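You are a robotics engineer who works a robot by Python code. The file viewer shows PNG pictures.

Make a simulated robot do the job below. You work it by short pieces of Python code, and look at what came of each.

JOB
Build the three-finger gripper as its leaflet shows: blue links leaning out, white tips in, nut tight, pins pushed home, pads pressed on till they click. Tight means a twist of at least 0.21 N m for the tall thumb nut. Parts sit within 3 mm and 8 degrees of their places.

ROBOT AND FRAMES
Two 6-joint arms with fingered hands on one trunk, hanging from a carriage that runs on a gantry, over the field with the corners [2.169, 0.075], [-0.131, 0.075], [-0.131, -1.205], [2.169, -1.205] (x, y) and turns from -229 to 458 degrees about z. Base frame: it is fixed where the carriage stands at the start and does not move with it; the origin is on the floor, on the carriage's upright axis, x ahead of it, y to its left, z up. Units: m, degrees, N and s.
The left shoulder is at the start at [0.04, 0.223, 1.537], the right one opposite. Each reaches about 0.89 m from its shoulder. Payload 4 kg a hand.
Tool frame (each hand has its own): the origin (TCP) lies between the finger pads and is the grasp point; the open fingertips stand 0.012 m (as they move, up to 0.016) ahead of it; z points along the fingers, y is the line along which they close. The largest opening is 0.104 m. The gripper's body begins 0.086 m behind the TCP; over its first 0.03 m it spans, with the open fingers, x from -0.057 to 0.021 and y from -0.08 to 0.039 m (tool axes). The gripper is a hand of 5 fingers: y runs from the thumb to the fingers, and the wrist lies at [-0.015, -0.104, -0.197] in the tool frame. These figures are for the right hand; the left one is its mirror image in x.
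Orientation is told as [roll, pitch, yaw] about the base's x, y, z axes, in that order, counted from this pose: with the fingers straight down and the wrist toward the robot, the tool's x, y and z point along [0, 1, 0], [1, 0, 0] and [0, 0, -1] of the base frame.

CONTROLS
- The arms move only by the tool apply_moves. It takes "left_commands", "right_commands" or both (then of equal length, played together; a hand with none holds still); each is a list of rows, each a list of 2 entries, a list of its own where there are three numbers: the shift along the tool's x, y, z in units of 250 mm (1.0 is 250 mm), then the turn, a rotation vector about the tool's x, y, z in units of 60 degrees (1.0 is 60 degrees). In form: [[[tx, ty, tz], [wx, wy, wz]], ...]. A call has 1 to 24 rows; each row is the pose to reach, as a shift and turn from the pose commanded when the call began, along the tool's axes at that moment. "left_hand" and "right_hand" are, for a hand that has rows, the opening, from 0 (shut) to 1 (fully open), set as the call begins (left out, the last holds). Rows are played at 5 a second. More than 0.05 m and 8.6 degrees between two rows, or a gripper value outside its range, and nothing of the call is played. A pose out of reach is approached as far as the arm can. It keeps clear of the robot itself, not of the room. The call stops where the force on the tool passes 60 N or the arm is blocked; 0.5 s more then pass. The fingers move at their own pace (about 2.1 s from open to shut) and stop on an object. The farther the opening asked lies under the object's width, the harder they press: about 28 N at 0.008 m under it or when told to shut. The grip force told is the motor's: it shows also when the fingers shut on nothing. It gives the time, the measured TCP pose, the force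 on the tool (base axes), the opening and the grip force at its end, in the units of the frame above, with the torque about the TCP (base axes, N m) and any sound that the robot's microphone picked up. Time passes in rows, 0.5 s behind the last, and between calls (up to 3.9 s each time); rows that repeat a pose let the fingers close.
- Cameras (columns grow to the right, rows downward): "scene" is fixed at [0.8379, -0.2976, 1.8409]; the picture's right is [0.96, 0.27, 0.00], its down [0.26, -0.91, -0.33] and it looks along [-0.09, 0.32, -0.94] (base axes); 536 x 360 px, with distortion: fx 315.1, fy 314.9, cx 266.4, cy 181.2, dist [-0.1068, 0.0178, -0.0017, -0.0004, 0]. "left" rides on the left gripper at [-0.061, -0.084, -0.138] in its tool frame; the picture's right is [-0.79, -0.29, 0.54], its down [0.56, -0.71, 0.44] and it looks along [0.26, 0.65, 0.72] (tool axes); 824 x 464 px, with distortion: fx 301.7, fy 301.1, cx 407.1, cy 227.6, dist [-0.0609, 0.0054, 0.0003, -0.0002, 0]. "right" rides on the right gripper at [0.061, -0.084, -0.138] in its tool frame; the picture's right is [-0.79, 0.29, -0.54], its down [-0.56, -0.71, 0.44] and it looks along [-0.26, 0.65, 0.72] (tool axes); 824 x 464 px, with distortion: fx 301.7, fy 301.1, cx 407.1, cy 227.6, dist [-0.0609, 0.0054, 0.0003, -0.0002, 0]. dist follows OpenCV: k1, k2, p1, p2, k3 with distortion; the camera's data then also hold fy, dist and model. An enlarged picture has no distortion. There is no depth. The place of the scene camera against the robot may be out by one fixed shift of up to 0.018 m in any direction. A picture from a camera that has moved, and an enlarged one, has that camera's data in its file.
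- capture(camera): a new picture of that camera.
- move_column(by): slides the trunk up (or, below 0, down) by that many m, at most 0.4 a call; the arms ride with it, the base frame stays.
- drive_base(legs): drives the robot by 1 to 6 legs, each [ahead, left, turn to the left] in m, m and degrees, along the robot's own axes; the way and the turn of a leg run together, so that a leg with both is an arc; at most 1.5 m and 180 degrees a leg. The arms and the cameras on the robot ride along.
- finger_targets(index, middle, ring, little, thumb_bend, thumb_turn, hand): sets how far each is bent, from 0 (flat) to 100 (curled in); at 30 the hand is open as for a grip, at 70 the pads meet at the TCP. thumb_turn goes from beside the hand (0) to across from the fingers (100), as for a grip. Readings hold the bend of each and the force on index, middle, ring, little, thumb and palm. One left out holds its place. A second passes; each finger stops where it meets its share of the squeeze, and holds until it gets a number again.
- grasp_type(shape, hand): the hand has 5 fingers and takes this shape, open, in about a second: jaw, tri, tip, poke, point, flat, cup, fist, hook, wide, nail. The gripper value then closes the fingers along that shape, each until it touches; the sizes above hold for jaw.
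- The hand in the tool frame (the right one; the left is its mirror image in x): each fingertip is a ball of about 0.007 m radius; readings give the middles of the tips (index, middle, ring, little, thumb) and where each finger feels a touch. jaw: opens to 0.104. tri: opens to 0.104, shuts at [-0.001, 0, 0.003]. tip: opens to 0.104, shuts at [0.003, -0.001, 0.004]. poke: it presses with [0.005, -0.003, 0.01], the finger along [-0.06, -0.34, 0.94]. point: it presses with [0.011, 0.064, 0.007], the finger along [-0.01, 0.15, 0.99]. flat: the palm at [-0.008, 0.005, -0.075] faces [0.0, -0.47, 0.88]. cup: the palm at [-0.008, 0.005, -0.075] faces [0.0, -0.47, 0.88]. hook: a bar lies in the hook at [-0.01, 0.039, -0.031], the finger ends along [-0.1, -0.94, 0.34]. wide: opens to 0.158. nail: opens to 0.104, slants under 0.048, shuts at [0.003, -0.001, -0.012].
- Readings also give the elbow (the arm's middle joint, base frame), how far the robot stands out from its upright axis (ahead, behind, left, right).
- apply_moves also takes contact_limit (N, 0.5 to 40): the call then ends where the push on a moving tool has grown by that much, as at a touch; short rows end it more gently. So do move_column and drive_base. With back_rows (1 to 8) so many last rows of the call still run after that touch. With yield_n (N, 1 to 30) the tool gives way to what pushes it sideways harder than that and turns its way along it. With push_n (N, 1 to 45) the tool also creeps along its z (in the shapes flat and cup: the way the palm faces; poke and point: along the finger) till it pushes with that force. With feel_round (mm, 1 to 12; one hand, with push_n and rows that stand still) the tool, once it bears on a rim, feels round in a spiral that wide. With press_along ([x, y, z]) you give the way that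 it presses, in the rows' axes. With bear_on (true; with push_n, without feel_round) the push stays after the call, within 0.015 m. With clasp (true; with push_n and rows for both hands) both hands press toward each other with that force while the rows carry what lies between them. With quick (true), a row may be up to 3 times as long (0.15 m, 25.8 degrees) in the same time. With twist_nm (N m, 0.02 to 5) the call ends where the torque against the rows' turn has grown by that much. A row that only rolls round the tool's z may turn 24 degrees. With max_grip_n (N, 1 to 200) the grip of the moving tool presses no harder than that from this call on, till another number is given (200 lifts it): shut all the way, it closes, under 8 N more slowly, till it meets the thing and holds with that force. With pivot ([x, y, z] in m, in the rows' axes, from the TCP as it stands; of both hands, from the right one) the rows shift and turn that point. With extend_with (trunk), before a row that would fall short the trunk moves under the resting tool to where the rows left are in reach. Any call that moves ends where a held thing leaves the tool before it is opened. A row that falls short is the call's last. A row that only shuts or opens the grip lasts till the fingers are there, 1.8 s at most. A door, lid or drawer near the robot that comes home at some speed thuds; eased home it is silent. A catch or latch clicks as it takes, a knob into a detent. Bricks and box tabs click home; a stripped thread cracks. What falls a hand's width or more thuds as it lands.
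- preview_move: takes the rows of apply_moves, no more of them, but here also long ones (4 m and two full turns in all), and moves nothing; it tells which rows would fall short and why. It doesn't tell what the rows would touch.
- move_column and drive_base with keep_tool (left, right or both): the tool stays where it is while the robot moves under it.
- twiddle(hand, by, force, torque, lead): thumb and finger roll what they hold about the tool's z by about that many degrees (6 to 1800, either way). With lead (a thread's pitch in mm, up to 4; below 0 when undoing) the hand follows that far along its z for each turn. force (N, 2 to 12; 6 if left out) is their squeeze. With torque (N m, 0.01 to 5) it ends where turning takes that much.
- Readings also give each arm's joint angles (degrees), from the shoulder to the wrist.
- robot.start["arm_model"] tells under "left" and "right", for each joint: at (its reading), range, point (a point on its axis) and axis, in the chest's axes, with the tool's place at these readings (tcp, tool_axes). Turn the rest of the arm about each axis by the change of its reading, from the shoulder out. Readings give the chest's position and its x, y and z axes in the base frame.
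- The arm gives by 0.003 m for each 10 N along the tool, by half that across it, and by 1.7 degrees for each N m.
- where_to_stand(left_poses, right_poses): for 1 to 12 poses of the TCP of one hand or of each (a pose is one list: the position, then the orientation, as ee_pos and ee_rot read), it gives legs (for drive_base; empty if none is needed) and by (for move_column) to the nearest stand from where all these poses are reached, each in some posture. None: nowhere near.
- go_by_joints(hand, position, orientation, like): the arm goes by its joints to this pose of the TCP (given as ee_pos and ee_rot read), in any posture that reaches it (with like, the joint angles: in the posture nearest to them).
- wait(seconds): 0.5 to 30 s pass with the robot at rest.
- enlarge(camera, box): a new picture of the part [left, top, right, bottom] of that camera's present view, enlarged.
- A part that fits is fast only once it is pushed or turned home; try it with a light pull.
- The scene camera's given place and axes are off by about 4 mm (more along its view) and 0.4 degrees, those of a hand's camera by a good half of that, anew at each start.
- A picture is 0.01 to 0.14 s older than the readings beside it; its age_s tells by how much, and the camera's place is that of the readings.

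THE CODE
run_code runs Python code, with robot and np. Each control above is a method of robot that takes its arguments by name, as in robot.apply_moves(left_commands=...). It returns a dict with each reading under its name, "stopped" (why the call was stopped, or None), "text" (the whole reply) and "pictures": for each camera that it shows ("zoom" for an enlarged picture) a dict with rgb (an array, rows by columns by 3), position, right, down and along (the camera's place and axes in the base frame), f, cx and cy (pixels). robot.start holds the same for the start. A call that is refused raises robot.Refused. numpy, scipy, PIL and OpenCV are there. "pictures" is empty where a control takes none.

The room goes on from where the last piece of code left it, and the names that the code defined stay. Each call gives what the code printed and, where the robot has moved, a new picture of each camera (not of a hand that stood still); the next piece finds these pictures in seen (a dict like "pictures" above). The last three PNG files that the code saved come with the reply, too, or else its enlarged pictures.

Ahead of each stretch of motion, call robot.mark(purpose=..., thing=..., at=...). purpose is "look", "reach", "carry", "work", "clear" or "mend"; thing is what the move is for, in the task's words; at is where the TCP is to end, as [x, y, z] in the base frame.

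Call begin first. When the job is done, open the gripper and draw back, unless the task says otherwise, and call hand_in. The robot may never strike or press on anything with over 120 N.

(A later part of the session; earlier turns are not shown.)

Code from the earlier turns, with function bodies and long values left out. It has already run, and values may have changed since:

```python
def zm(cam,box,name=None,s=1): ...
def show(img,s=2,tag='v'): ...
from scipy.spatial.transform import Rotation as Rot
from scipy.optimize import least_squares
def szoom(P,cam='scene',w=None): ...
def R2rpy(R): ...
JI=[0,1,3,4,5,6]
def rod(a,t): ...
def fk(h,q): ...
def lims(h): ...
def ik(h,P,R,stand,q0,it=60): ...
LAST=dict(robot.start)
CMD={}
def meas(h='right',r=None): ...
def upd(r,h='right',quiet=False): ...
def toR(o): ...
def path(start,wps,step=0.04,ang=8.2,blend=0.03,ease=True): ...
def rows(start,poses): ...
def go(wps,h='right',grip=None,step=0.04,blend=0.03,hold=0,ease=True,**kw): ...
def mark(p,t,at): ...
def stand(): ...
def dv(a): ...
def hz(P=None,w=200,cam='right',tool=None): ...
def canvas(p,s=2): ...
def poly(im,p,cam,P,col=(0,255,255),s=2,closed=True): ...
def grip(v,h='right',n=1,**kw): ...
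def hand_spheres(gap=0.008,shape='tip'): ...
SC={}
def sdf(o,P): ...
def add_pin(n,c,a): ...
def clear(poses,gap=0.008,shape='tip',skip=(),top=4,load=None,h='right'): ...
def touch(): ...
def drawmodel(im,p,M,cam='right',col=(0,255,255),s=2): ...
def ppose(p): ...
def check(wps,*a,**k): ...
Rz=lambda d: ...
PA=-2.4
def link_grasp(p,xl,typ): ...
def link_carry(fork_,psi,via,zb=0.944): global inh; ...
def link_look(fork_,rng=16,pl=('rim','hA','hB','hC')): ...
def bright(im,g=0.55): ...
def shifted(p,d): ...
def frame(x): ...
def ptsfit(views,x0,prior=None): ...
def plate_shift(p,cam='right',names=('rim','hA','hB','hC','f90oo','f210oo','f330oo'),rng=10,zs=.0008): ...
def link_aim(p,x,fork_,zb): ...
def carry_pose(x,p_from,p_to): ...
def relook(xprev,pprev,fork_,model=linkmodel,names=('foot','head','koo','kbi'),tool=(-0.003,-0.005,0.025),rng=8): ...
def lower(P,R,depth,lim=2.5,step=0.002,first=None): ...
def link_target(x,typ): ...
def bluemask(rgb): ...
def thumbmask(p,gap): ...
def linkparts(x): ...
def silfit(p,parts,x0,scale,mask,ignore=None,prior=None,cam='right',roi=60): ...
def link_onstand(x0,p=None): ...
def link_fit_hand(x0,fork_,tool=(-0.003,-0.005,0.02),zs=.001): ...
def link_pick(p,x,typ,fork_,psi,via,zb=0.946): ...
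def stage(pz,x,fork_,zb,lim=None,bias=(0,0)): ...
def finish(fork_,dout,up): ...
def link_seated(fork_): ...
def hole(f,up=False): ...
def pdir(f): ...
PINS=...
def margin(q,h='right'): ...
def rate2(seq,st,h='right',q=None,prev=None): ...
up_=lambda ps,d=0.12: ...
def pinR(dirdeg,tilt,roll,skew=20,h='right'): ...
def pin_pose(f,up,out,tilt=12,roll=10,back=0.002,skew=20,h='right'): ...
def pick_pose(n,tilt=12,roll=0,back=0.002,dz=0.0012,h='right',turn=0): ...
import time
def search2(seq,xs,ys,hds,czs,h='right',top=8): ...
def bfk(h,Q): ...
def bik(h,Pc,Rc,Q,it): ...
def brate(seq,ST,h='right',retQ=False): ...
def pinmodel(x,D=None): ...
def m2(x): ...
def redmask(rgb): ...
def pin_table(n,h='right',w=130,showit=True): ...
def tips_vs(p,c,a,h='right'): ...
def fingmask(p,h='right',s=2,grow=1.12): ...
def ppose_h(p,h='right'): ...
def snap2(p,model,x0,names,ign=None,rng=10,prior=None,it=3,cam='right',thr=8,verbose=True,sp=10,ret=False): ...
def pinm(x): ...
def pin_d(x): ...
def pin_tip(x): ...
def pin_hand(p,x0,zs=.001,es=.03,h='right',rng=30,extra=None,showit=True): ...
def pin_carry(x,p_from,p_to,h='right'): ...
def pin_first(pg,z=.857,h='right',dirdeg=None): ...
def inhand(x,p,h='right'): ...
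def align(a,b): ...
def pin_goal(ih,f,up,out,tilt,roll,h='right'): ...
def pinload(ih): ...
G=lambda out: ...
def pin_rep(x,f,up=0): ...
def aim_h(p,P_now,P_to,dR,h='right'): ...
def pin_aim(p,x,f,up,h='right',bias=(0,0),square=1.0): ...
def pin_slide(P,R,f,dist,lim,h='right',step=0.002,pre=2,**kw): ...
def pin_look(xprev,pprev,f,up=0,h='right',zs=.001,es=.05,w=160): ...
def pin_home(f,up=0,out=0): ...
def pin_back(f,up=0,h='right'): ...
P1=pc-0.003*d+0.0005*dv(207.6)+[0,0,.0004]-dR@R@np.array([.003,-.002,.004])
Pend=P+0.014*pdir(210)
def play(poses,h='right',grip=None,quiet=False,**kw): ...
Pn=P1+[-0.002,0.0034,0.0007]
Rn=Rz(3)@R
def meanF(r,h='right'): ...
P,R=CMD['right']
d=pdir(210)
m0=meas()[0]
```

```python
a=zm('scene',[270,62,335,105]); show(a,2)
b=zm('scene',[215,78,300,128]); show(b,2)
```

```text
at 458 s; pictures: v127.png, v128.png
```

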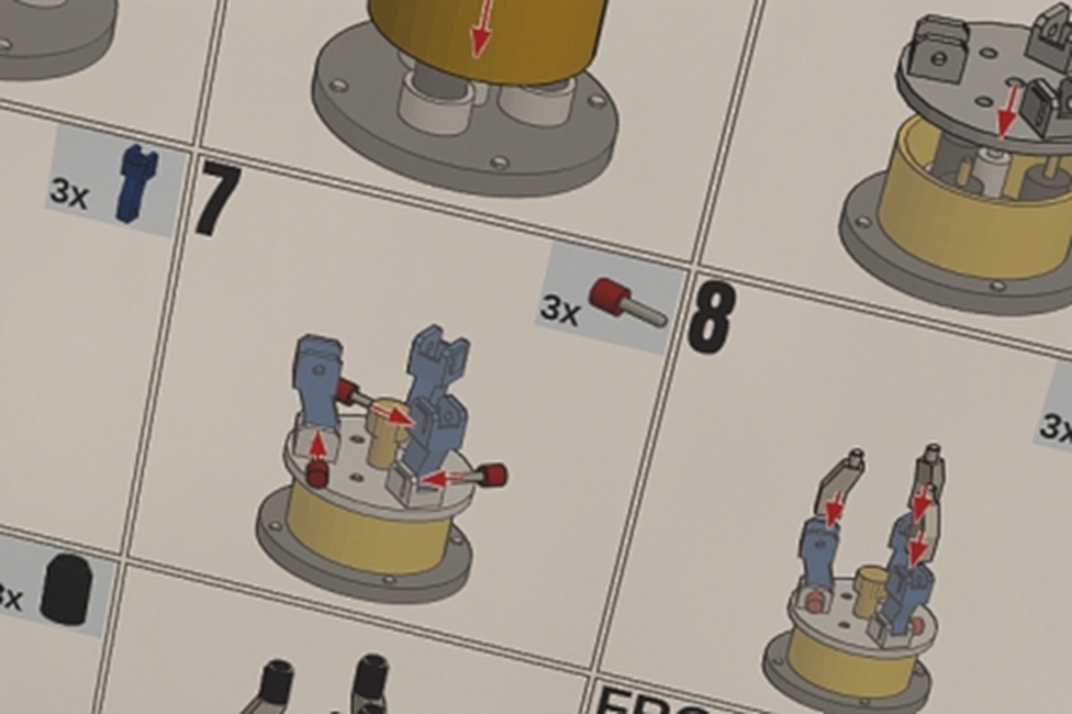

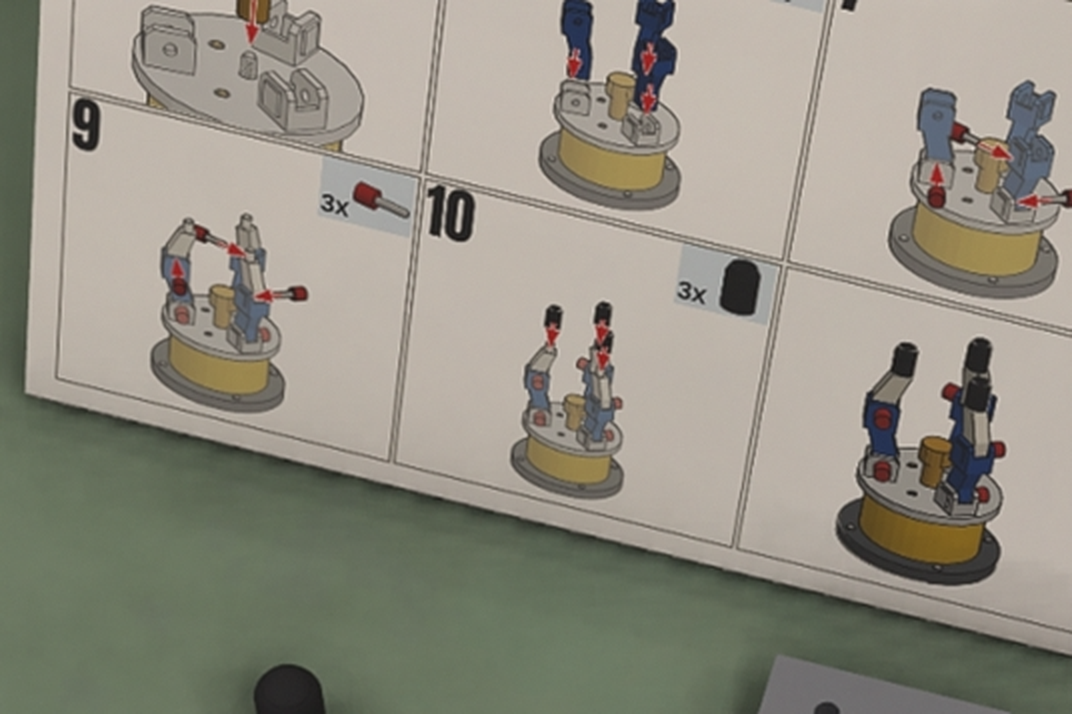

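```python
z=szoom([0.845,-0.005,0.857],w=60); zb=dict(z); zb['rgb']=bright(z['rgb'])
f=lambda x:pinmodel([x[0],x[1],.857,x[2]]); x0=np.r_[PINS['b'][0],np.radians(256)]
xb=silfit(z,lambda x:[f(x)['head']],x0,[.001,.001,.02],redmask(z['rgb']),cam='scene',prior=lambda x:[(x[2]-x0[2])/.02],roi=20)
xb=snap2(zb,f,xb,['head','shaft'],rng=5,cam='scene'); print(xb[:2],np.degrees(xb[2]))
im=canvas(zb); drawmodel(im,z,f(xb),cam='scene')
rk=np.array([[.8595,-.1,.866],[.8595,.078,.866],[.9645,.078,.866],[.9645,-.1,.866]]); poly(im,z,'scene',rk); poly(im,z,'scene',rk-[0,0,.016]); show(im,1.2)
```

```text
sil [0.8407 0.0044 4.468 ] 182
fit [0.8406 0.0043 4.4731] rms 0.69 sd(mm|mrad) [0.04 0.04 2.73]
[0.8406 0.0043] 256.29126418523566
at 458 s; pictures: v129.png
```

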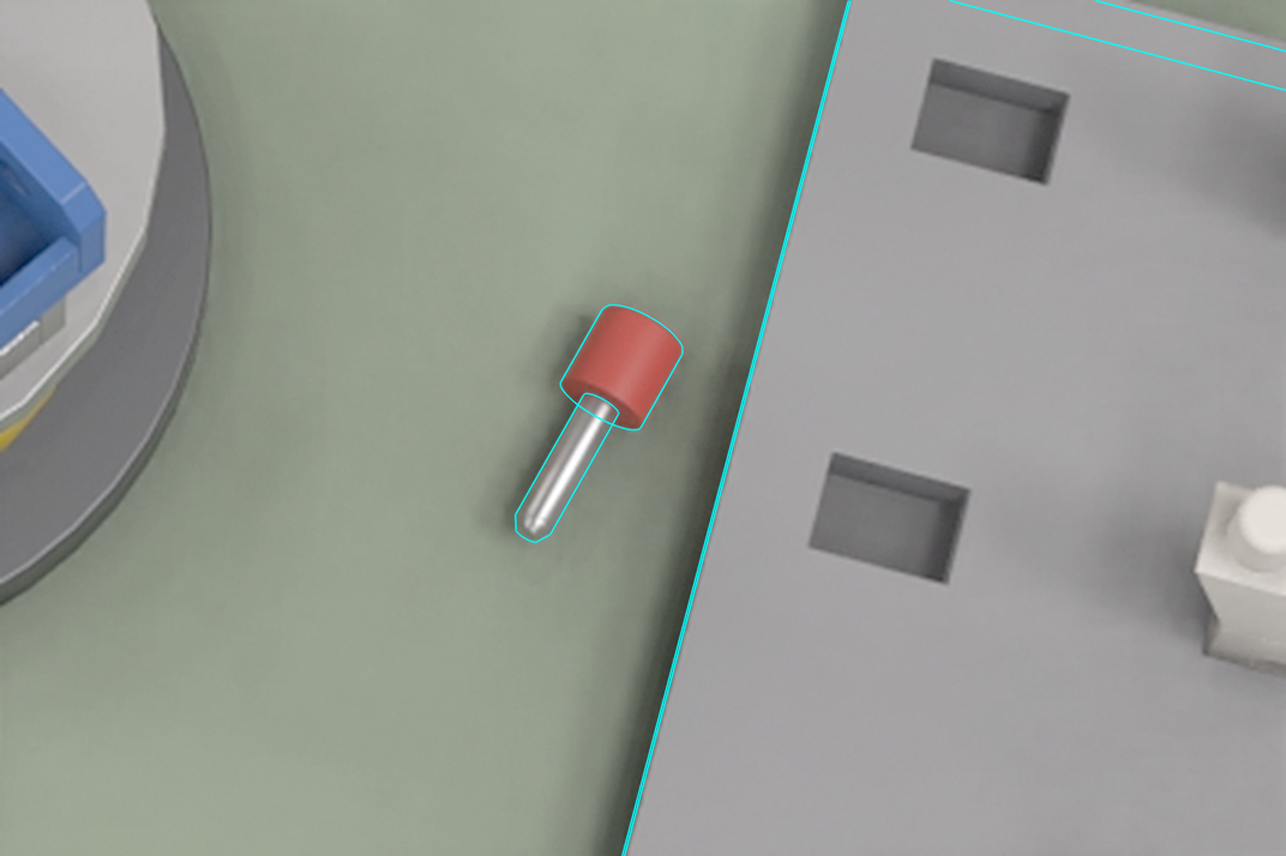

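```python
add_pin('L210',pin_home(210)[:3],210+PA-90)
PINS['b']=((0.8406,0.0040),256.3)
for al in (0.020,0.023,0.026):
  for roll in (0,-5,-10):
    for turn in (0,-10):
      pk=pick_pose('b',12,roll,back=-al,dz=.003,turn=turn); pk=(pk[0]+0.0015*dv(166),pk[1])
      print(al,roll,turn,clear([pk],0.0125,'tip',skip=('table',),top=4))
PINS['b2']=((0.8406-0.017,0.0040),256.3)
for t in (10,14): print(clear([pick_pose('b2',t,2,back=.002,dz=.002)],0.025,'tip',skip=('table','pb'),top=4))
print(LAST['right_fingertips'])
```

```text
0.02 0 0 rack:-1(thumb@0), pb:2(thumb@0), base:31(index@0), plate:33(index@0)
0.02 0 -10 rack:0(thumb@0), pb:1(thumb@0), base:33(index@0), plate:37(index@0)
0.02 -5 0 rack:1(thumb@0), pb:2(thumb@0), plate:29(index@0), base:30(index@0)
0.02 -5 -10 pb:1(thumb@0), rack:2(thumb@0), base:32(index@0), plate:33(index@0)
0.02 -10 0 pb:2(thumb@0), rack:2(thumb@0), plate:24(index@0), base:27(index@0)
0.02 -10 -10 pb:2(thumb@0), rack:3(thumb@0), plate:29(index@0), base:30(index@0)
0.023 0 0 rack:0(thumb@0), pb:2(thumb@0), base:30(index@0), plate:32(index@0)
0.023 0 -10 rack:1(thumb@0), pb:1(thumb@0), base:32(index@0), plate:36(index@0)
0.023 -5 0 pb:2(thumb@0), rack:2(thumb@0), plate:28(index@0), base:29(index@0)
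0.023 -5 -10 pb:1(thumb@0), rack:3(thumb@0), base:31(index@0), plate:32(index@0)
0.023 -10 0 pb:2(thumb@0), rack:3(thumb@0), plate:23(index@0), base:27(index@0)
0.023 -10 -10 pb:2(thumb@0), rack:4(thumb@0), plate:28(index@0), base:29(index@0)
0.026 0 0 rack:1(thumb@0), pb:2(thumb@0), base:30(index@0), plate:31(index@0)
0.026 0 -10 pb:1(thumb@0), rack:2(thumb@0), base:32(index@0), plate:34(index@0)
0.026 -5 0 pb:2(thumb@0), rack:2(thumb@0), plate:27(index@0), base:28(index@0)
0.026 -5 -10 pb:1(thumb@0), rack:3(thumb@0), base:30(index@0), plate:31(index@0)
0.026 -10 0 pb:2(thumb@0), rack:4(thumb@0), plate:22(index@0), base:26(index@0)
0.026 -10 -10 pb:2(thumb@0), rack:5(thumb@0), plate:27(index@0), base:28(index@0)
rack:4(thumb@0), base:21(index@0), plate:27(index@0), ring:34(index@0)
rack:3(thumb@0), base:21(index@0), plate:28(index@0), pad2:33(curled@0)
[[0.0061, 0.0089, 0.0041], [-0.0099, -0.0025, -0.0582], [-0.0272, -0.0042, -0.0659], [-0.0424, -0.0071, -0.0706], [-0.0025, -0.0132, 0.0021]]
at 458 s; pictures: none, as the robot has not moved
```

```python
c,R=CMD['right']; d=pdir(210)
def shaft_pose(cxy,a,al=.0215,z=.0035,west=.0012):
    R=pinR(a-8,12,-5); return np.r_[cxy,.857+z]+al*dv(a)+west*dv(a-90)-R@np.array([.0034,-.0016,.0033]),R
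sp=shaft_pose(*PINS['b'])
w=[(c-0.010*d+[0,0,.002],R),(c-0.022*d+[0,0,.05],R),(np.array([.735,-.085,1.015]),40),(np.array([.815,-.05,1.0]),pinR(215,8,0)),(sp[0]+[-0.003,0,.045],sp[1])]
check(w,gap=.02,skip=(),blend=.02,must=False)
ps=[CMD['right']]+path(CMD['right'],w,blend=.02); print(clear(ps[2:],.02,'tip',top=5)); print(clear([sp],.0125,'tip',top=4))
print(brate([w[-1],sp,pick_pose('b2',12,2),up_(pick_pose('b2',12,2),.08),pin_pose(330,0,.03,12,10),pin_pose(330,0,-.005,12,10)],[stand()],retQ=True))
```

```text
ik FAIL min|j5| 3 maxstep 45 end [-66 114  78  31  38  38]
19 rows; plate:-4(thumb@0), k210:0(thumb@0), L210:2(thumb@0), nutf:7(index@0) ; right hand would fall short: row 3, 4, 5, 6 (row 3: the arm can't take that pose from this posture; short by 0.033 m and 24.0 degrees; another posture of the arm reaches the last pose; with extend_with the robot looks for a place from which the rows are in reach)
k330:10(index@6), k210:15(thumb@0), plate:31(index@17), nutf:33(index@0), L210:35(thumb@0)
table:1(index@0), pb:2(thumb@0), rack:2(thumb@0), base:31(index@0)
(array([16.2298]), array([[[ -3.5334,  51.1274,  73.6587,  83.5369, -73.1763, -68.4536]],

       [[  3.6879,  44.4628,  60.7734,  77.7367, -74.2013, -77.0795]],

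       [[ 20.051 ,  40.0728,  39.0962,  74.8247, -83.9527, -95.358 ]],

       [[  4.9456,  50.8684,  67.8474,  88.1693, -84.3546, -77.2012]],

       [[ -9.7054,  54.3464,  79.3462, 102.8004, -62.2847, -63.4076]],

       [[-19.5625,  58.7702,  87.2961, 107.9097, -54.2426, -62.9579]]]))
at 458 s; pictures: scene
```

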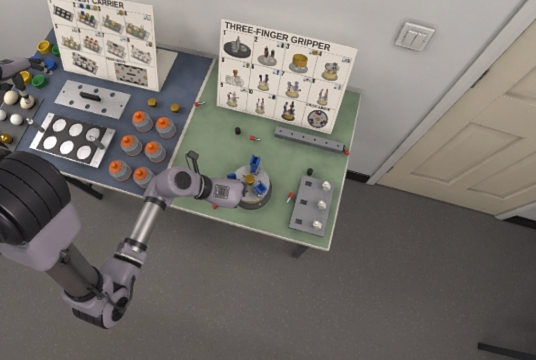

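```python
def qnow(h='right'): return np.array(LAST[h+'_joint angles'])[JI]
def wfk(h,q,st=None):
    st=st or stand(); p_,R_,_,_=fk(h,q); Z_=Rz(st[2]); return np.array([st[0],st[1],st[3]])+Z_@p_,Z_@R_
def jvia(a,b,h='right',n=4,lift=0.0,qa=None,st=None,straight=0.0):
    """waypoints between poses a and b from a joint-space blend"""
    st=st or stand()
    if qa is None: qa=brate([a],[st],h,retQ=True)[1][0,0]
    qb=brate([b],[st],h,retQ=True)[1][0,0]; out=[]
    for f in np.arange(1,n+1)/(n+1):
        P_,R_=wfk(h,qa*(1-f)+qb*f,st); P_=P_*(1-straight)+straight*(a[0]*(1-f)+b[0]*f); out.append((P_+[0,0,lift*np.sin(np.pi*f)],R_))
    return out
A_=(c-0.02*d+[0,0,.075],R); B_=(sp[0]+[-0.003,0,.11],sp[1])
v=jvia(A_,B_); print([(p_.round(3),R2rpy(r_).round()) for p_,r_ in v])
w=[(c-0.010*d+[0,0,.002],R),A_]+v+[B_,(sp[0]+[-0.003,0,.045],sp[1])]
check(w,gap=.02,skip=(),blend=.03,must=False)
ps=[CMD['right']]+path(CMD['right'],w,blend=.03); print(clear(ps[2:],.02,'tip',top=5))
```

```text
[(array([ 0.688, -0.056,  0.935]), array([-4.,  8., 38.])), (array([ 0.709, -0.063,  0.896]), array([-6., 23., 66.])), (array([ 0.746, -0.065,  0.89 ]), array([ 3., 30., 97.])), (array([ 0.79 , -0.051,  0.916]), array([ 12.,  24., 123.]))]
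ik ok min|j5| 67 maxstep 13 end [ -4  51  74  84 -73 -68]
22 rows; ring:-26(index@12), k330:-25(palm@10), plate:-19(curled@10), nutf:-19(index@10) ; every row is in reach
ring:-26(index@10), k330:-25(palm@8), plate:-19(curled@8), nutf:-19(index@8), mC:-16(index@9)
at 458 s; pictures: scene
```

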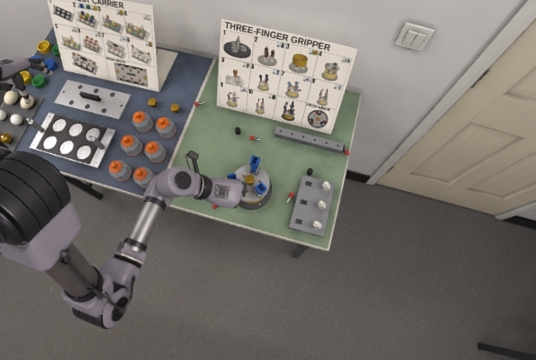

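```python
for name,Ps in (('over',[(0.715,-0.085,1.0),(0.75,-0.09,1.005),(0.785,-0.075,1.0),(0.815,-0.05,.99)]),('south',[(0.725,-0.115,.965),(0.765,-0.115,.96),(0.80,-0.095,.96),(0.825,-0.06,.955)])):
    w=[(c-0.010*d+[0,0,.002],R),(c-0.03*d+[0,0,.02 if name=='south' else .05],R)]+[(np.array(P_),r_[1]) for P_,r_ in zip(Ps,v)]+[(sp[0]+[-0.003,0,.045],sp[1])]
    check(w,gap=.02,skip=(),blend=.03,must=False)
    ps=[CMD['right']]+path(CMD['right'],w,blend=.03); print(name,clear(ps[2:],.02,'tip',top=5))
```

```text
ik FAIL min|j5| 37 maxstep 18 end [ -4  51  74  84 -73 -68]
21 rows; plate:-4(thumb@0), k210:0(thumb@0), L210:2(thumb@0), k330:3(index@12) ; right hand would fall short: row 3, 4, 5, 6, 7 (row 3: the arm can't take that pose from this posture; short by 0.009 m and 9.0 degrees; another posture of the arm reaches the last pose; with extend_with the robot looks for a place from which the rows are in reach)
over k330:3(index@10), k210:19(thumb@0), plate:31(index@18), L210:32(thumb@0), nutf:34(index@0)
ik FAIL min|j5| 24 maxstep 42 end [ -4  51  74  84 -73 -68]
20 rows; plate:-4(thumb@0), k210:0(thumb@0), L210:2(thumb@0), k330:5(index@9) ; right hand would fall short: row 3, 4, 5, 6, 7 (row 3: the arm can't take that pose from this posture; short by 0.003 m and 2.0 degrees; another posture of the arm reaches the last pose; with extend_with the robot looks for a place from which the rows are in reach)
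south k330:5(index@7), L210:19(thumb@0), k210:25(thumb@0), plate:27(index@0), nutf:32(index@0)
at 458 s; pictures: scene
```

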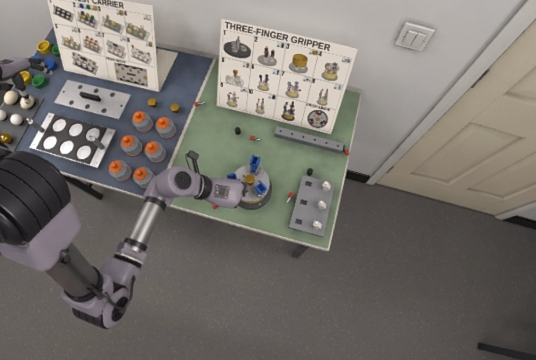

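```python
def sph(h,gap,shape,load=None):
    HS=hand_spheres(gap,shape); HS=dict(HS); HS['wrist']=np.array([[-.015,-.05,-.126,.034],[-.015,-.068,-.15,.041],[-.015,-.104,-.197,.052]])
    V=np.vstack(list(HS.values())).astype(float); V[:,0]*=1 if h=='right' else -1
    return V if load is None else np.vstack([V,np.array(load)])
def solveq(pose,h,st,q0=None):
    if q0 is not None:
        q,ok=ik(h,pose[0],toR(pose[1]),st,q0)
        if ok: return q
    w_,Q=brate([pose],[st],h,retQ=True); assert w_[0]>-50,'pose out of reach'; return Q[0,0]
def plan(a,b,h='right',gap=.02,shape='tip',load=None,want=.022,st=None,skip=(),qa=None,maxtilt=None,step=.035,ang_=7.8,init=None):
    st=st or stand(); a=(np.array(a[0],float),toR(a[1])); b=(np.array(b[0],float),toR(b[1]))
    qa=solveq(a,h,st,qnow(h) if qa is None else qa); qb=solveq(b,h,st); V=sph(h,gap,shape,load); L=lims(h); Z_=Rz(st[2]); O=np.array([st[0],st[1],st[3]])
    obs_=[o for n,os_ in SC.items() if n not in skip for o in os_]
    def curve(y,N):
        t=np.linspace(0,1,N)[:,None]; c1=qa+(qb-qa)/3+y[:6]; c2=qa+2*(qb-qa)/3+y[6:]
        Q=(1-t)**3*qa+3*t*(1-t)**2*c1+3*t*t*(1-t)*c2+t**3*qb; p,R,Pj,_=bfk(h,Q); return Q,O+p@Z_.T,Z_@R,O+Pj@Z_.T
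    def dist(P,R,Pj):
        W=P[:,None]+np.einsum('nij,kj->nki',R,V[:,:3]); arm=np.stack([Pj[:,2],Pj[:,3],Pj[:,3]*.5+.5*(Pj[:,3]+(Pj[:,3]-Pj[:,2])*2),Pj[:,3]+(Pj[:,3]-Pj[:,2])*2.0],1)
        W=np.concatenate([W,arm],1); rr=np.r_[V[:,3],.06,.05,.04,.05]
        return (np.min([sdf(o,W.reshape(-1,3)) for o in obs_],axis=0).reshape(len(P),-1)-rr).min(1)
    N=17; _,P,R,Pj=curve(np.zeros(12),N); d0=dist(P,R,Pj); t=np.linspace(0,1,N)
    need=np.minimum(want,np.minimum(d0[0]+t*.15,d0[-1]+(1-t)*.15))
    def res(y):
        Q,P,R,Pj=curve(y,N); dr=np.degrees(Rot.from_matrix(R[:-1].transpose(0,2,1)@R[1:]).magnitude())
        mg=np.c_[Q-L[:,0],L[:,1]-Q,-Q[:,4]-15,Q[:,2]-15]; mn=np.minimum(10,np.minimum(mg[0],mg[-1]))
        tl=np.degrees(np.arccos(np.clip(-R[:,2,2],-1,1)))
        return np.r_[np.diff(P,axis=0).ravel()/.03,dr/9,np.maximum(0,need-dist(P,R,Pj))*900,np.maximum(0,mn-mg).ravel()*1.0,y*.01,np.maximum(0,tl-(maxtilt or 35))*.4]
    best=None
    for y0 in ([np.zeros(12)] if init is None else [np.array(init,float)])+[np.tile([-10,8,22,0,-10,0.],2)]:
        s_=least_squares(res,y0,x_scale=10,diff_step=None,max_nfev=25)
        if best is None or s_.cost<best.cost: best=s_
    Q,P,R,Pj=curve(best.x,120); dd=dist(P,R,Pj); t=np.linspace(0,1,120)[:,None]; P=P+(1-t)*(a[0]-P[0])+t*(b[0]-P[-1])
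    idx=np.linspace(0,119,13).astype(int)[1:-1]; print('plan: clear %.0f mm, length %.2f, min|j5| %.0f, z %.3f..%.3f'%(dd[12:-12].min()*1000,np.linalg.norm(np.diff(P,axis=0),axis=1).sum(),np.abs(Q[:,4]).min(),P[:,2].min(),P[:,2].max()))
    return [(P[i],R[i]) for i in idx]+[b]
t0=time.time(); A_=(c-0.012*d+[0,0,.003],R); B_=(sp[0]+[-0.003,0,.045],sp[1])
w=[A_]+plan(A_,B_); print(time.time()-t0); print([(p_.round(3).tolist(),R2rpy(r_).round().tolist()) for p_,r_ in w[::2]])
check(w,gap=.02,blend=.02,must=False); ps=[CMD['right']]+path(CMD['right'],w,blend=.02); print(clear(ps[2:],.02,'tip',top=5))
```

```text
plan: clear 19 mm, length 0.29, min|j5| 69, z 0.907..0.938
9.840073823928833
[([0.686, -0.058, 0.938], [12.0, -8.0, 7.0]), ([0.77, -0.123, 0.918], [-13.0, -4.0, 29.0]), ([0.816, -0.125, 0.919], [-26.0, 9.0, 48.0]), ([0.835, -0.093, 0.921], [-26.0, 23.0, 67.0]), ([0.837, -0.051, 0.918], [-14.0, 30.0, 91.0]), ([0.831, -0.017, 0.911], [2.0, 26.0, 119.0]), ([0.832, -0.012, 0.908], [10.0, 9.0, 139.0])]
ik ok min|j5| 70 maxstep 11 end [ -4  51  74  84 -73 -68]
21 rows; plate:-4(thumb@0), k210:0(thumb@0), L210:1(thumb@0), nutf:7(index@0) ; every row is in reach
plate:5(index@0), k330:13(index@0), ring:17(index@0), L210:27(thumb@0), mC:29(index@0)
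at 458 s; pictures: scene
```

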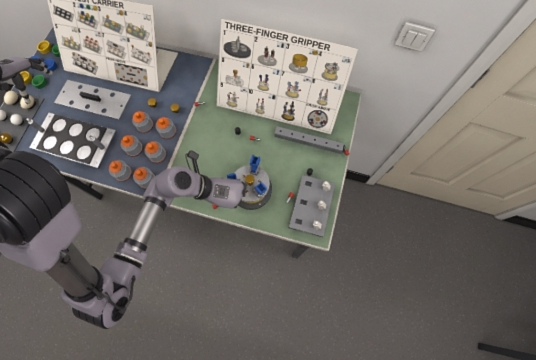

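```python
A_=(c-0.020*d+[0,0,.013]+0.001*dv(207.6),R)
wp=plan(A_,B_)
mark('clear','pin',A_[0]); grip(0.2)
go([(c-0.009*d+[0,0,.003],R),A_],step=.012,blend=.004)
pin_back(210)
check(wp,gap=.02,blend=.02)
mark('reach','pin',sp[0]); go(wp,blend=.02,grip=0.125)
p,xp=pin_table('b',w=150)
```

```text
plan: clear 21 mm, length 0.30, min|j5| 70, z 0.908..0.948
t=459.8 pos [0.6816, -0.0482, 0.9351] rot [12.1, -7.4, 6.5] F [-0.6, -0.1, -0.1] M [-0.01, -0.03, -0.01] gap 0.0215 grip 0.0 ff [0.0, 0.0, 0.0, 0.0, 0.6, 0.0] | stop: None | right joints allow a turn about the tool's z of: [70.0, -230.0]
t=461.1 pos [0.6891, -0.0654, 0.9477] rot [12.0, -7.3, 6.5] F [0.5, 0.2, 0.1] M [-0.01, -0.02, 0.02] gap 0.0199 grip 0.1 ff [0.1, 0.0, 0.0, 0.0, 0.0, 0.1] | stop: None | right joints allow a turn about the tool's z of: [60.0, -90.0]
fit [ 0.7088 -0.0108  0.9157] rms 1.5 sd(mm|mrad) [0.03 0.02 0.05]
ik ok min|j5| 70 maxstep 12 end [ -4  51  74  84 -73 -68]
21 rows; L210:7(thumb@0), plate:13(index@1), k210:13(thumb@0), k330:16(index@0) ; every row is in reach
t=465.8 pos [0.834, -0.0137, 0.9076] rot [9.6, 8.3, 138.4] F [0.3, 0.1, 0.6] M [0.0, 0.02, 0.03] gap 0.014 grip 0.1 ff [0.1, 0.0, 0.0, 0.0, 0.0, 0.0] | stop: None | right joints allow a turn about the tool's z of: [230.0, -40.0]
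sil [0.8116 0.027  4.4733] 1764
fit [0.8114 0.0271 4.4733] rms 0.0 sd(mm|mrad) [0.15 0.04 0.  ]
pin b [0.8114 0.0271] 256.3
at 466 s; pictures: scene, right, v130.png, v131.png
```

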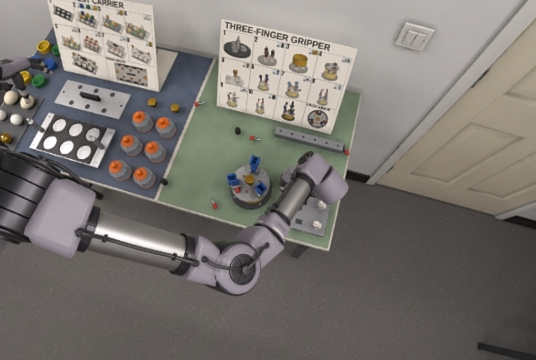

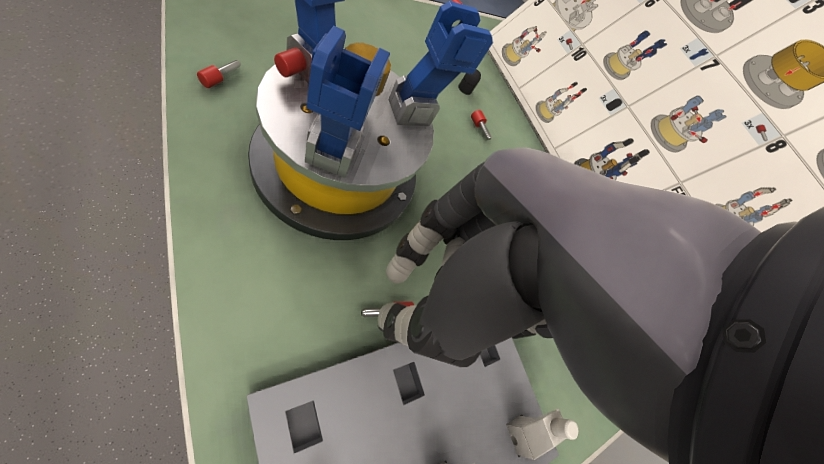

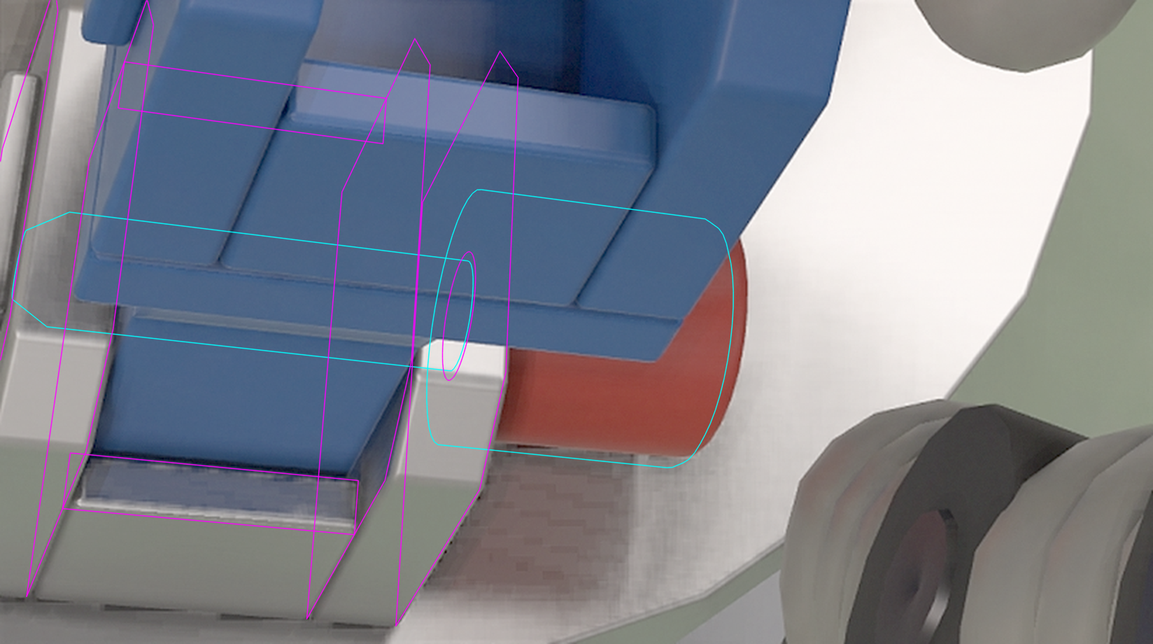

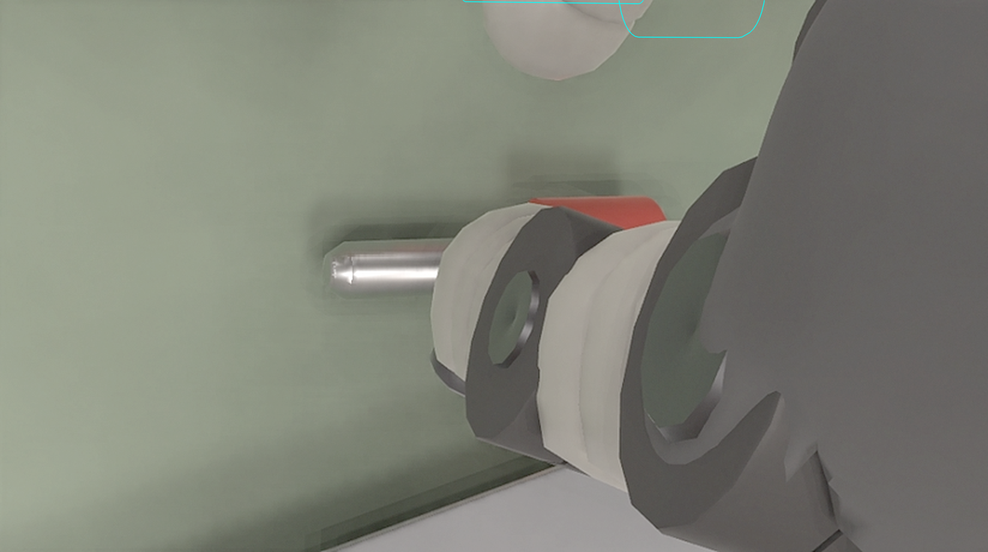

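```python
pb=dict(p); pb['rgb']=bright(p['rgb']); f=lambda x:pinmodel([x[0],x[1],.857,x[2]]); x0=np.r_[PINS['b'][0],np.radians(256.3)]
xp=snap2(pb,f,x0,['head','shaft'],fingmask(p,grow=1.25),rng=20,it=4,prior=lambda x:[(x[2]-x0[2])/.003]); print(xp)
im=canvas(pb); drawmodel(im,p,f(xp)); poly(im,p,'right',np.array([[.8595,-.04,.866],[.8595,.02,.866]])); show(im,.6)
q=hz(P=hole(210)+[0.01,0,.01],w=130); pb=dict(q); pb['rgb']=bright(q['rgb']); im=canvas(pb); drawmodel(im,q,pinmodel(pin_home(210))); show(im,.6)
print(LAST['right_fingertips'],meas()[0],ppose(p)[0],CMD['right'][0])
```

```text
fit [0.8399 0.0049 4.4697] rms 0.65 sd(mm|mrad) [0.05 0.11 2.03]
[0.8399 0.0049 4.4697]
[[0.0068, 0.013, 0.0042], [-0.0096, -0.0039, -0.046], [-0.0254, -0.0071, -0.055], [-0.0418, -0.0095, -0.0614], [-0.0002, -0.0155, 0.0023]] [ 0.834  -0.0137  0.9076] [ 0.8332 -0.0133  0.9069] [ 0.8324 -0.0124  0.9079]
at 466 s; pictures: v132.png, v133.png
```

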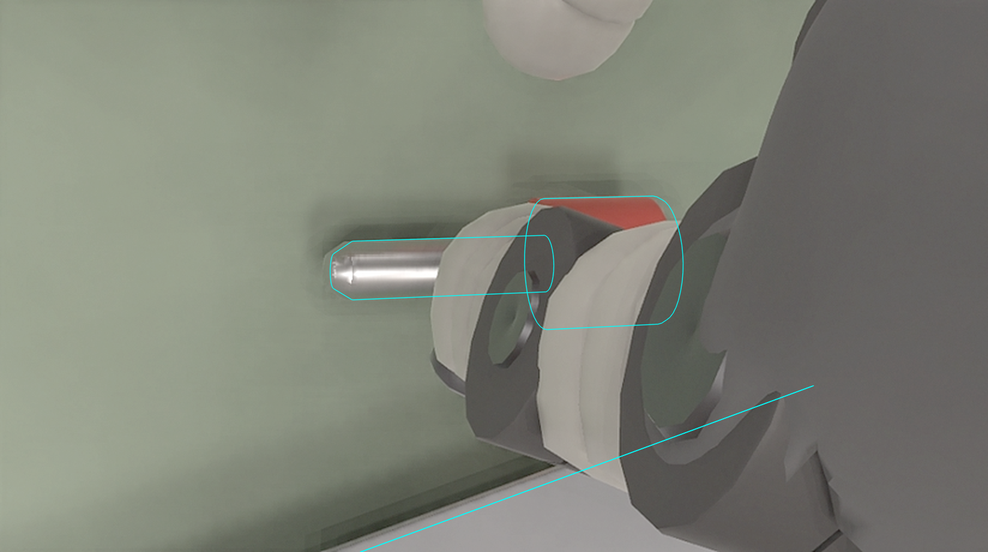

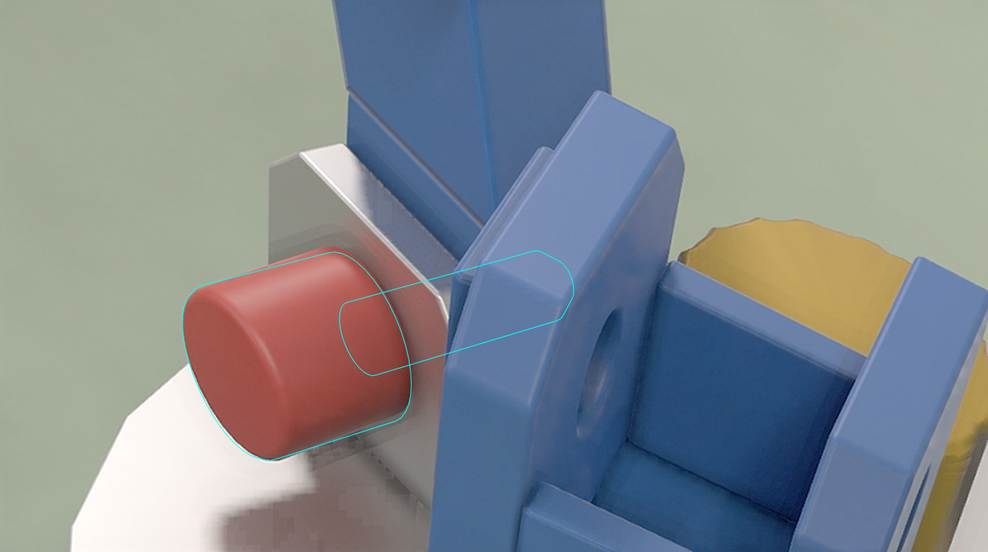

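```python
sp=shaft_pose((xp[0],xp[1]-0.0006),256.2,west=.0017); P=CMD['right'][0]+(sp[0]-ppose(p)[0]); R=sp[1]
c=CMD['right'][0]
play([(c*.6+P*.4,R),(P+[-.001,0,.014],R)])
play([(P+[-.0005,0,.010],R),(P+[0,0,.006],R),(P+[0,0,.003],R),(P+[0,0,.001],R),(P,R)],contact_limit=2); print(touch())
p=hz(w=170,tool=[0,-0.008,0.006]); show(bright(p['rgb']),1.3); tips_vs(p,np.r_[xp[:2],.857],256.2)
```

```text
t=466.7 pos [0.8326, -0.0103, 0.8764] rot [9.8, 8.4, 138.5] F [-0.3, 0.5, 0.0] M [0.0, -0.02, -0.04] gap 0.014 grip 0.0 ff [0.1, 0.0, 0.0, 0.1, 0.0, 0.0] | stop: None | right joints allow a turn about the tool's z of: [210.0, -30.0]
t=468.4 pos [0.8352, -0.0114, 0.8638] rot [9.7, 8.3, 138.4] F [-0.4, 0.1, 0.4] M [0.02, -0.02, -0.01] gap 0.0148 grip 0.0 ff [0.2, 0.0, 0.0, 0.1, 0.1, 0.0] | stop: stopped in row 5 (right hand): the force on the tool changed by as much as was asked; the commanded pose now lies on the row's line, as far along as the tool got | right joints allow a turn about the tool's z of: [210.0, -20.0] / stopped in row 5 (right hand): the force on the tool changed by as much as was asked; the commanded pose now lies on the row's line, as far along as the tool got
  ended 1.8 mm from aim
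[]
index/thumb along,left,up (mm) [[17.2, -16.5, 2.7], [23.9, 11.8, 7.6]]
at 468 s; pictures: scene, right, v134.png
```

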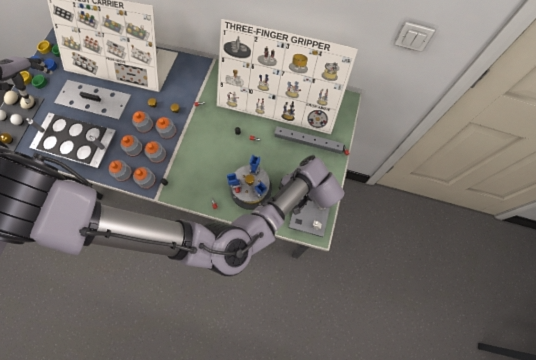

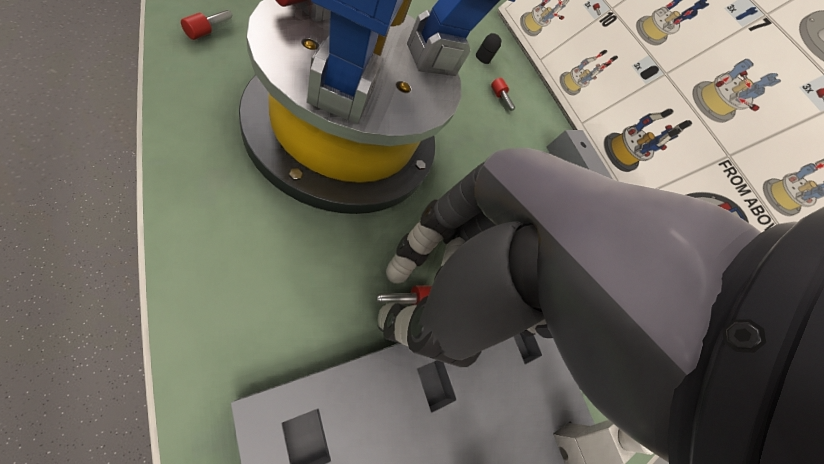

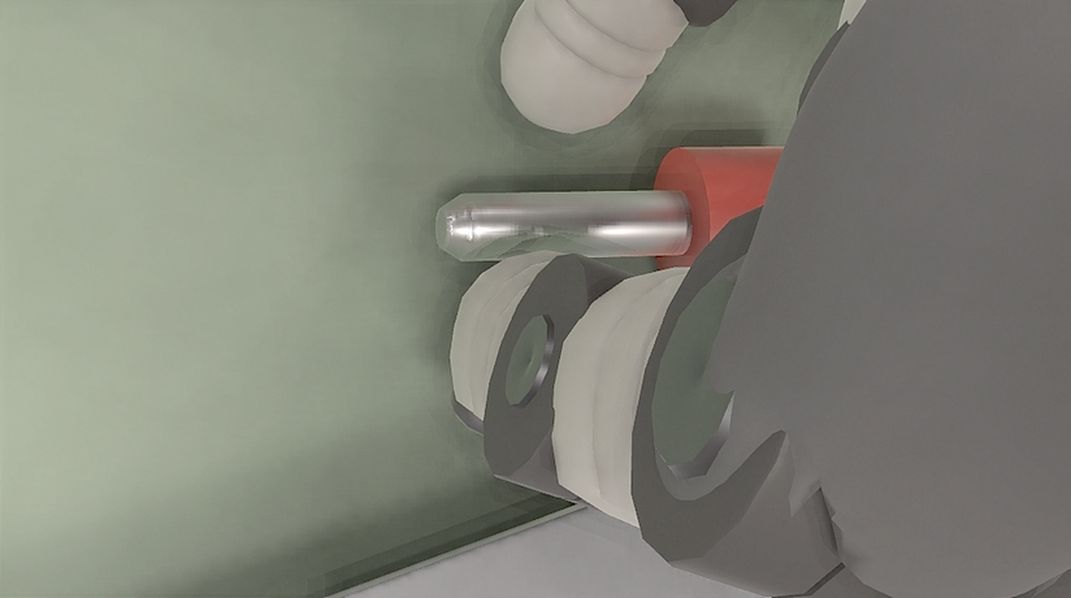

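```python
c,R=CMD['right']; d=dv(256.2); west=dv(166.2); ti=c+R@np.array([.0068,.013,.0042]); dR=rod(d,np.radians(-7.5))
P1=ti+0.003*west+[0,0,.0006]+dR@(c-ti); R1=dR@R
print(clear([(P1,R1)],.0145,'tip',skip=('pb',)))
mark('carry','pin',P1+0.019*west)
play([(P1,R1)]); grip(0.0,n=3,max_grip_n=3); print(touch(),LAST['right_fingertips'])
show(bright(hz(w=170,tool=[0,-0.008,0.006])['rgb']),1)
go([(P1+0.020*west+[0,0,.0005],R1)],step=0.004,hold=1); print(touch())
p=hz(w=170,tool=[0,-0.008,0.006]); show(bright(p['rgb']),1)
```

```text
rack:2(thumb@0), table:2(thumb@0), base:30(index@0), plate:34(index@0)
t=469.1 pos [0.8337, -0.0107, 0.8608] rot [13.1, 2.1, 138.7] F [0.0, -0.4, 0.1] M [0.0, 0.01, 0.03] gap 0.0154 grip 1.3 ff [0.0, 0.0, 0.1, 0.0, 0.3, 0.1] | stop: None | right joints allow a turn about the tool's z of: [210.0, 0.0]
t=470.4 pos [0.834, -0.0111, 0.8613] rot [13.3, 2.2, 138.7] F [-0.3, 0.4, 0.3] M [0.03, 0.03, 0.0] gap 0.0004 grip 1.5 ff [1.5, 0.1, 0.1, 0.0, 1.3, 0.0] | stop: stopped in row 3 (right hand): the held thing left the tool; the commanded pose is now the measured one | right joints allow a turn about the tool's z of: [200.0, 0.0] / stopped in row 3 (right hand): the held thing left the tool; the commanded pose is now the measured one
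  ended 1.7 mm from aim
['right_touch: [[0.0022, 0.0058, 0.0088], -, -, -, [-0.0022, -0.0086, 0.0095]]'] [[0.0067, 0.0077, 0.005], [-0.0096, -0.0039, -0.046], [-0.0254, -0.0071, -0.055], [-0.0418, -0.0095, -0.0614], [-0.0003, -0.0107, 0.0032]]
t=472.4 pos [0.8128, -0.0062, 0.8653] rot [13.2, 2.4, 138.7] F [1.3, -1.6, 3.5] M [-0.01, -0.01, 0.01] gap 0.0004 grip 4.0 ff [0.0, 0.1, 0.0, 0.1, 7.0, 0.0] | stop: None | right joints allow a turn about the tool's z of: [210.0, -10.0]
['right_touch: [-, -, -, -, [0.0011, -0.0045, 0.0067]]']
at 474 s; pictures: scene, right, v135.png, v136.png
```

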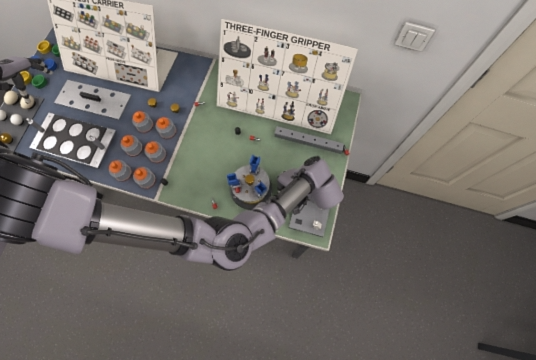

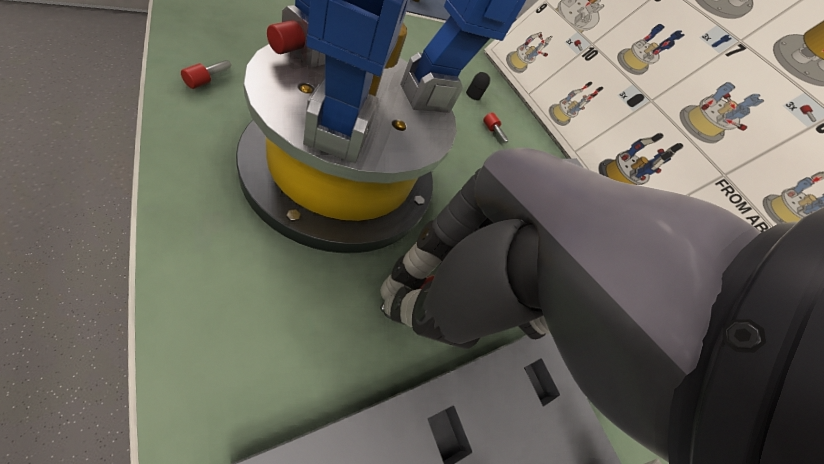

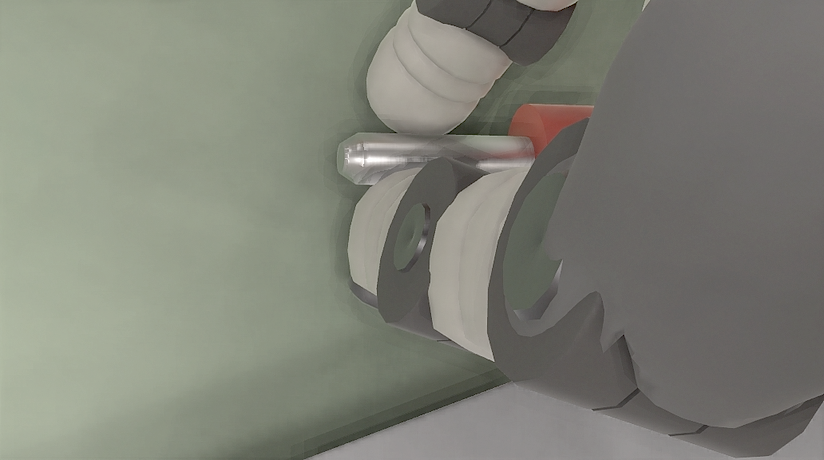

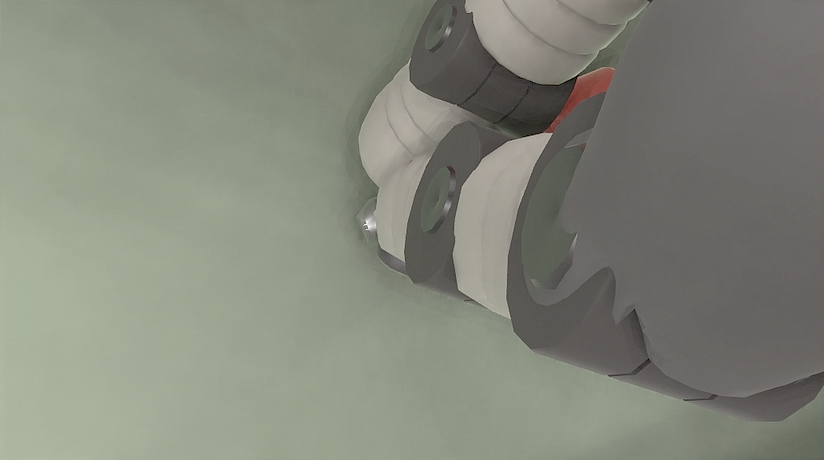

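```python
c,R=CMD['right']; mark('mend','pin',c+[0.004,0.012,0.04])
play([(c+[0,0,z_],R) for z_ in (.002,.004,.007,.012)]); 
go([(c+[0.003,0.008,0.035],R)],step=.008,grip=0.26)
p=hz(P=[0.82,0.0,0.857],w=200); show(bright(p['rgb']),1.3)
```

```text
t=476.0 pos [0.811, -0.006, 0.8751] rot [13.3, 2.1, 138.7] F [1.0, 0.0, 0.1] M [-0.02, 0.04, -0.02] gap 0.0004 grip 2.7 ff [0.1, 0.0, 0.0, 0.0, 0.0, 0.1] | stop: None | right joints allow a turn about the tool's z of: [220.0, -20.0]
t=477.7 pos [0.8146, 0.0018, 0.8977] rot [13.3, 2.1, 138.6] F [-0.2, -0.2, 0.9] M [0.0, 0.0, 0.01] gap 0.0255 grip 0.1 ff [0.1, 0.1, 0.1, 0.0, 0.1, 0.1] | stop: None | right joints allow a turn about the tool's z of: [220.0, -30.0]
at 478 s; pictures: scene, right, v137.png
```

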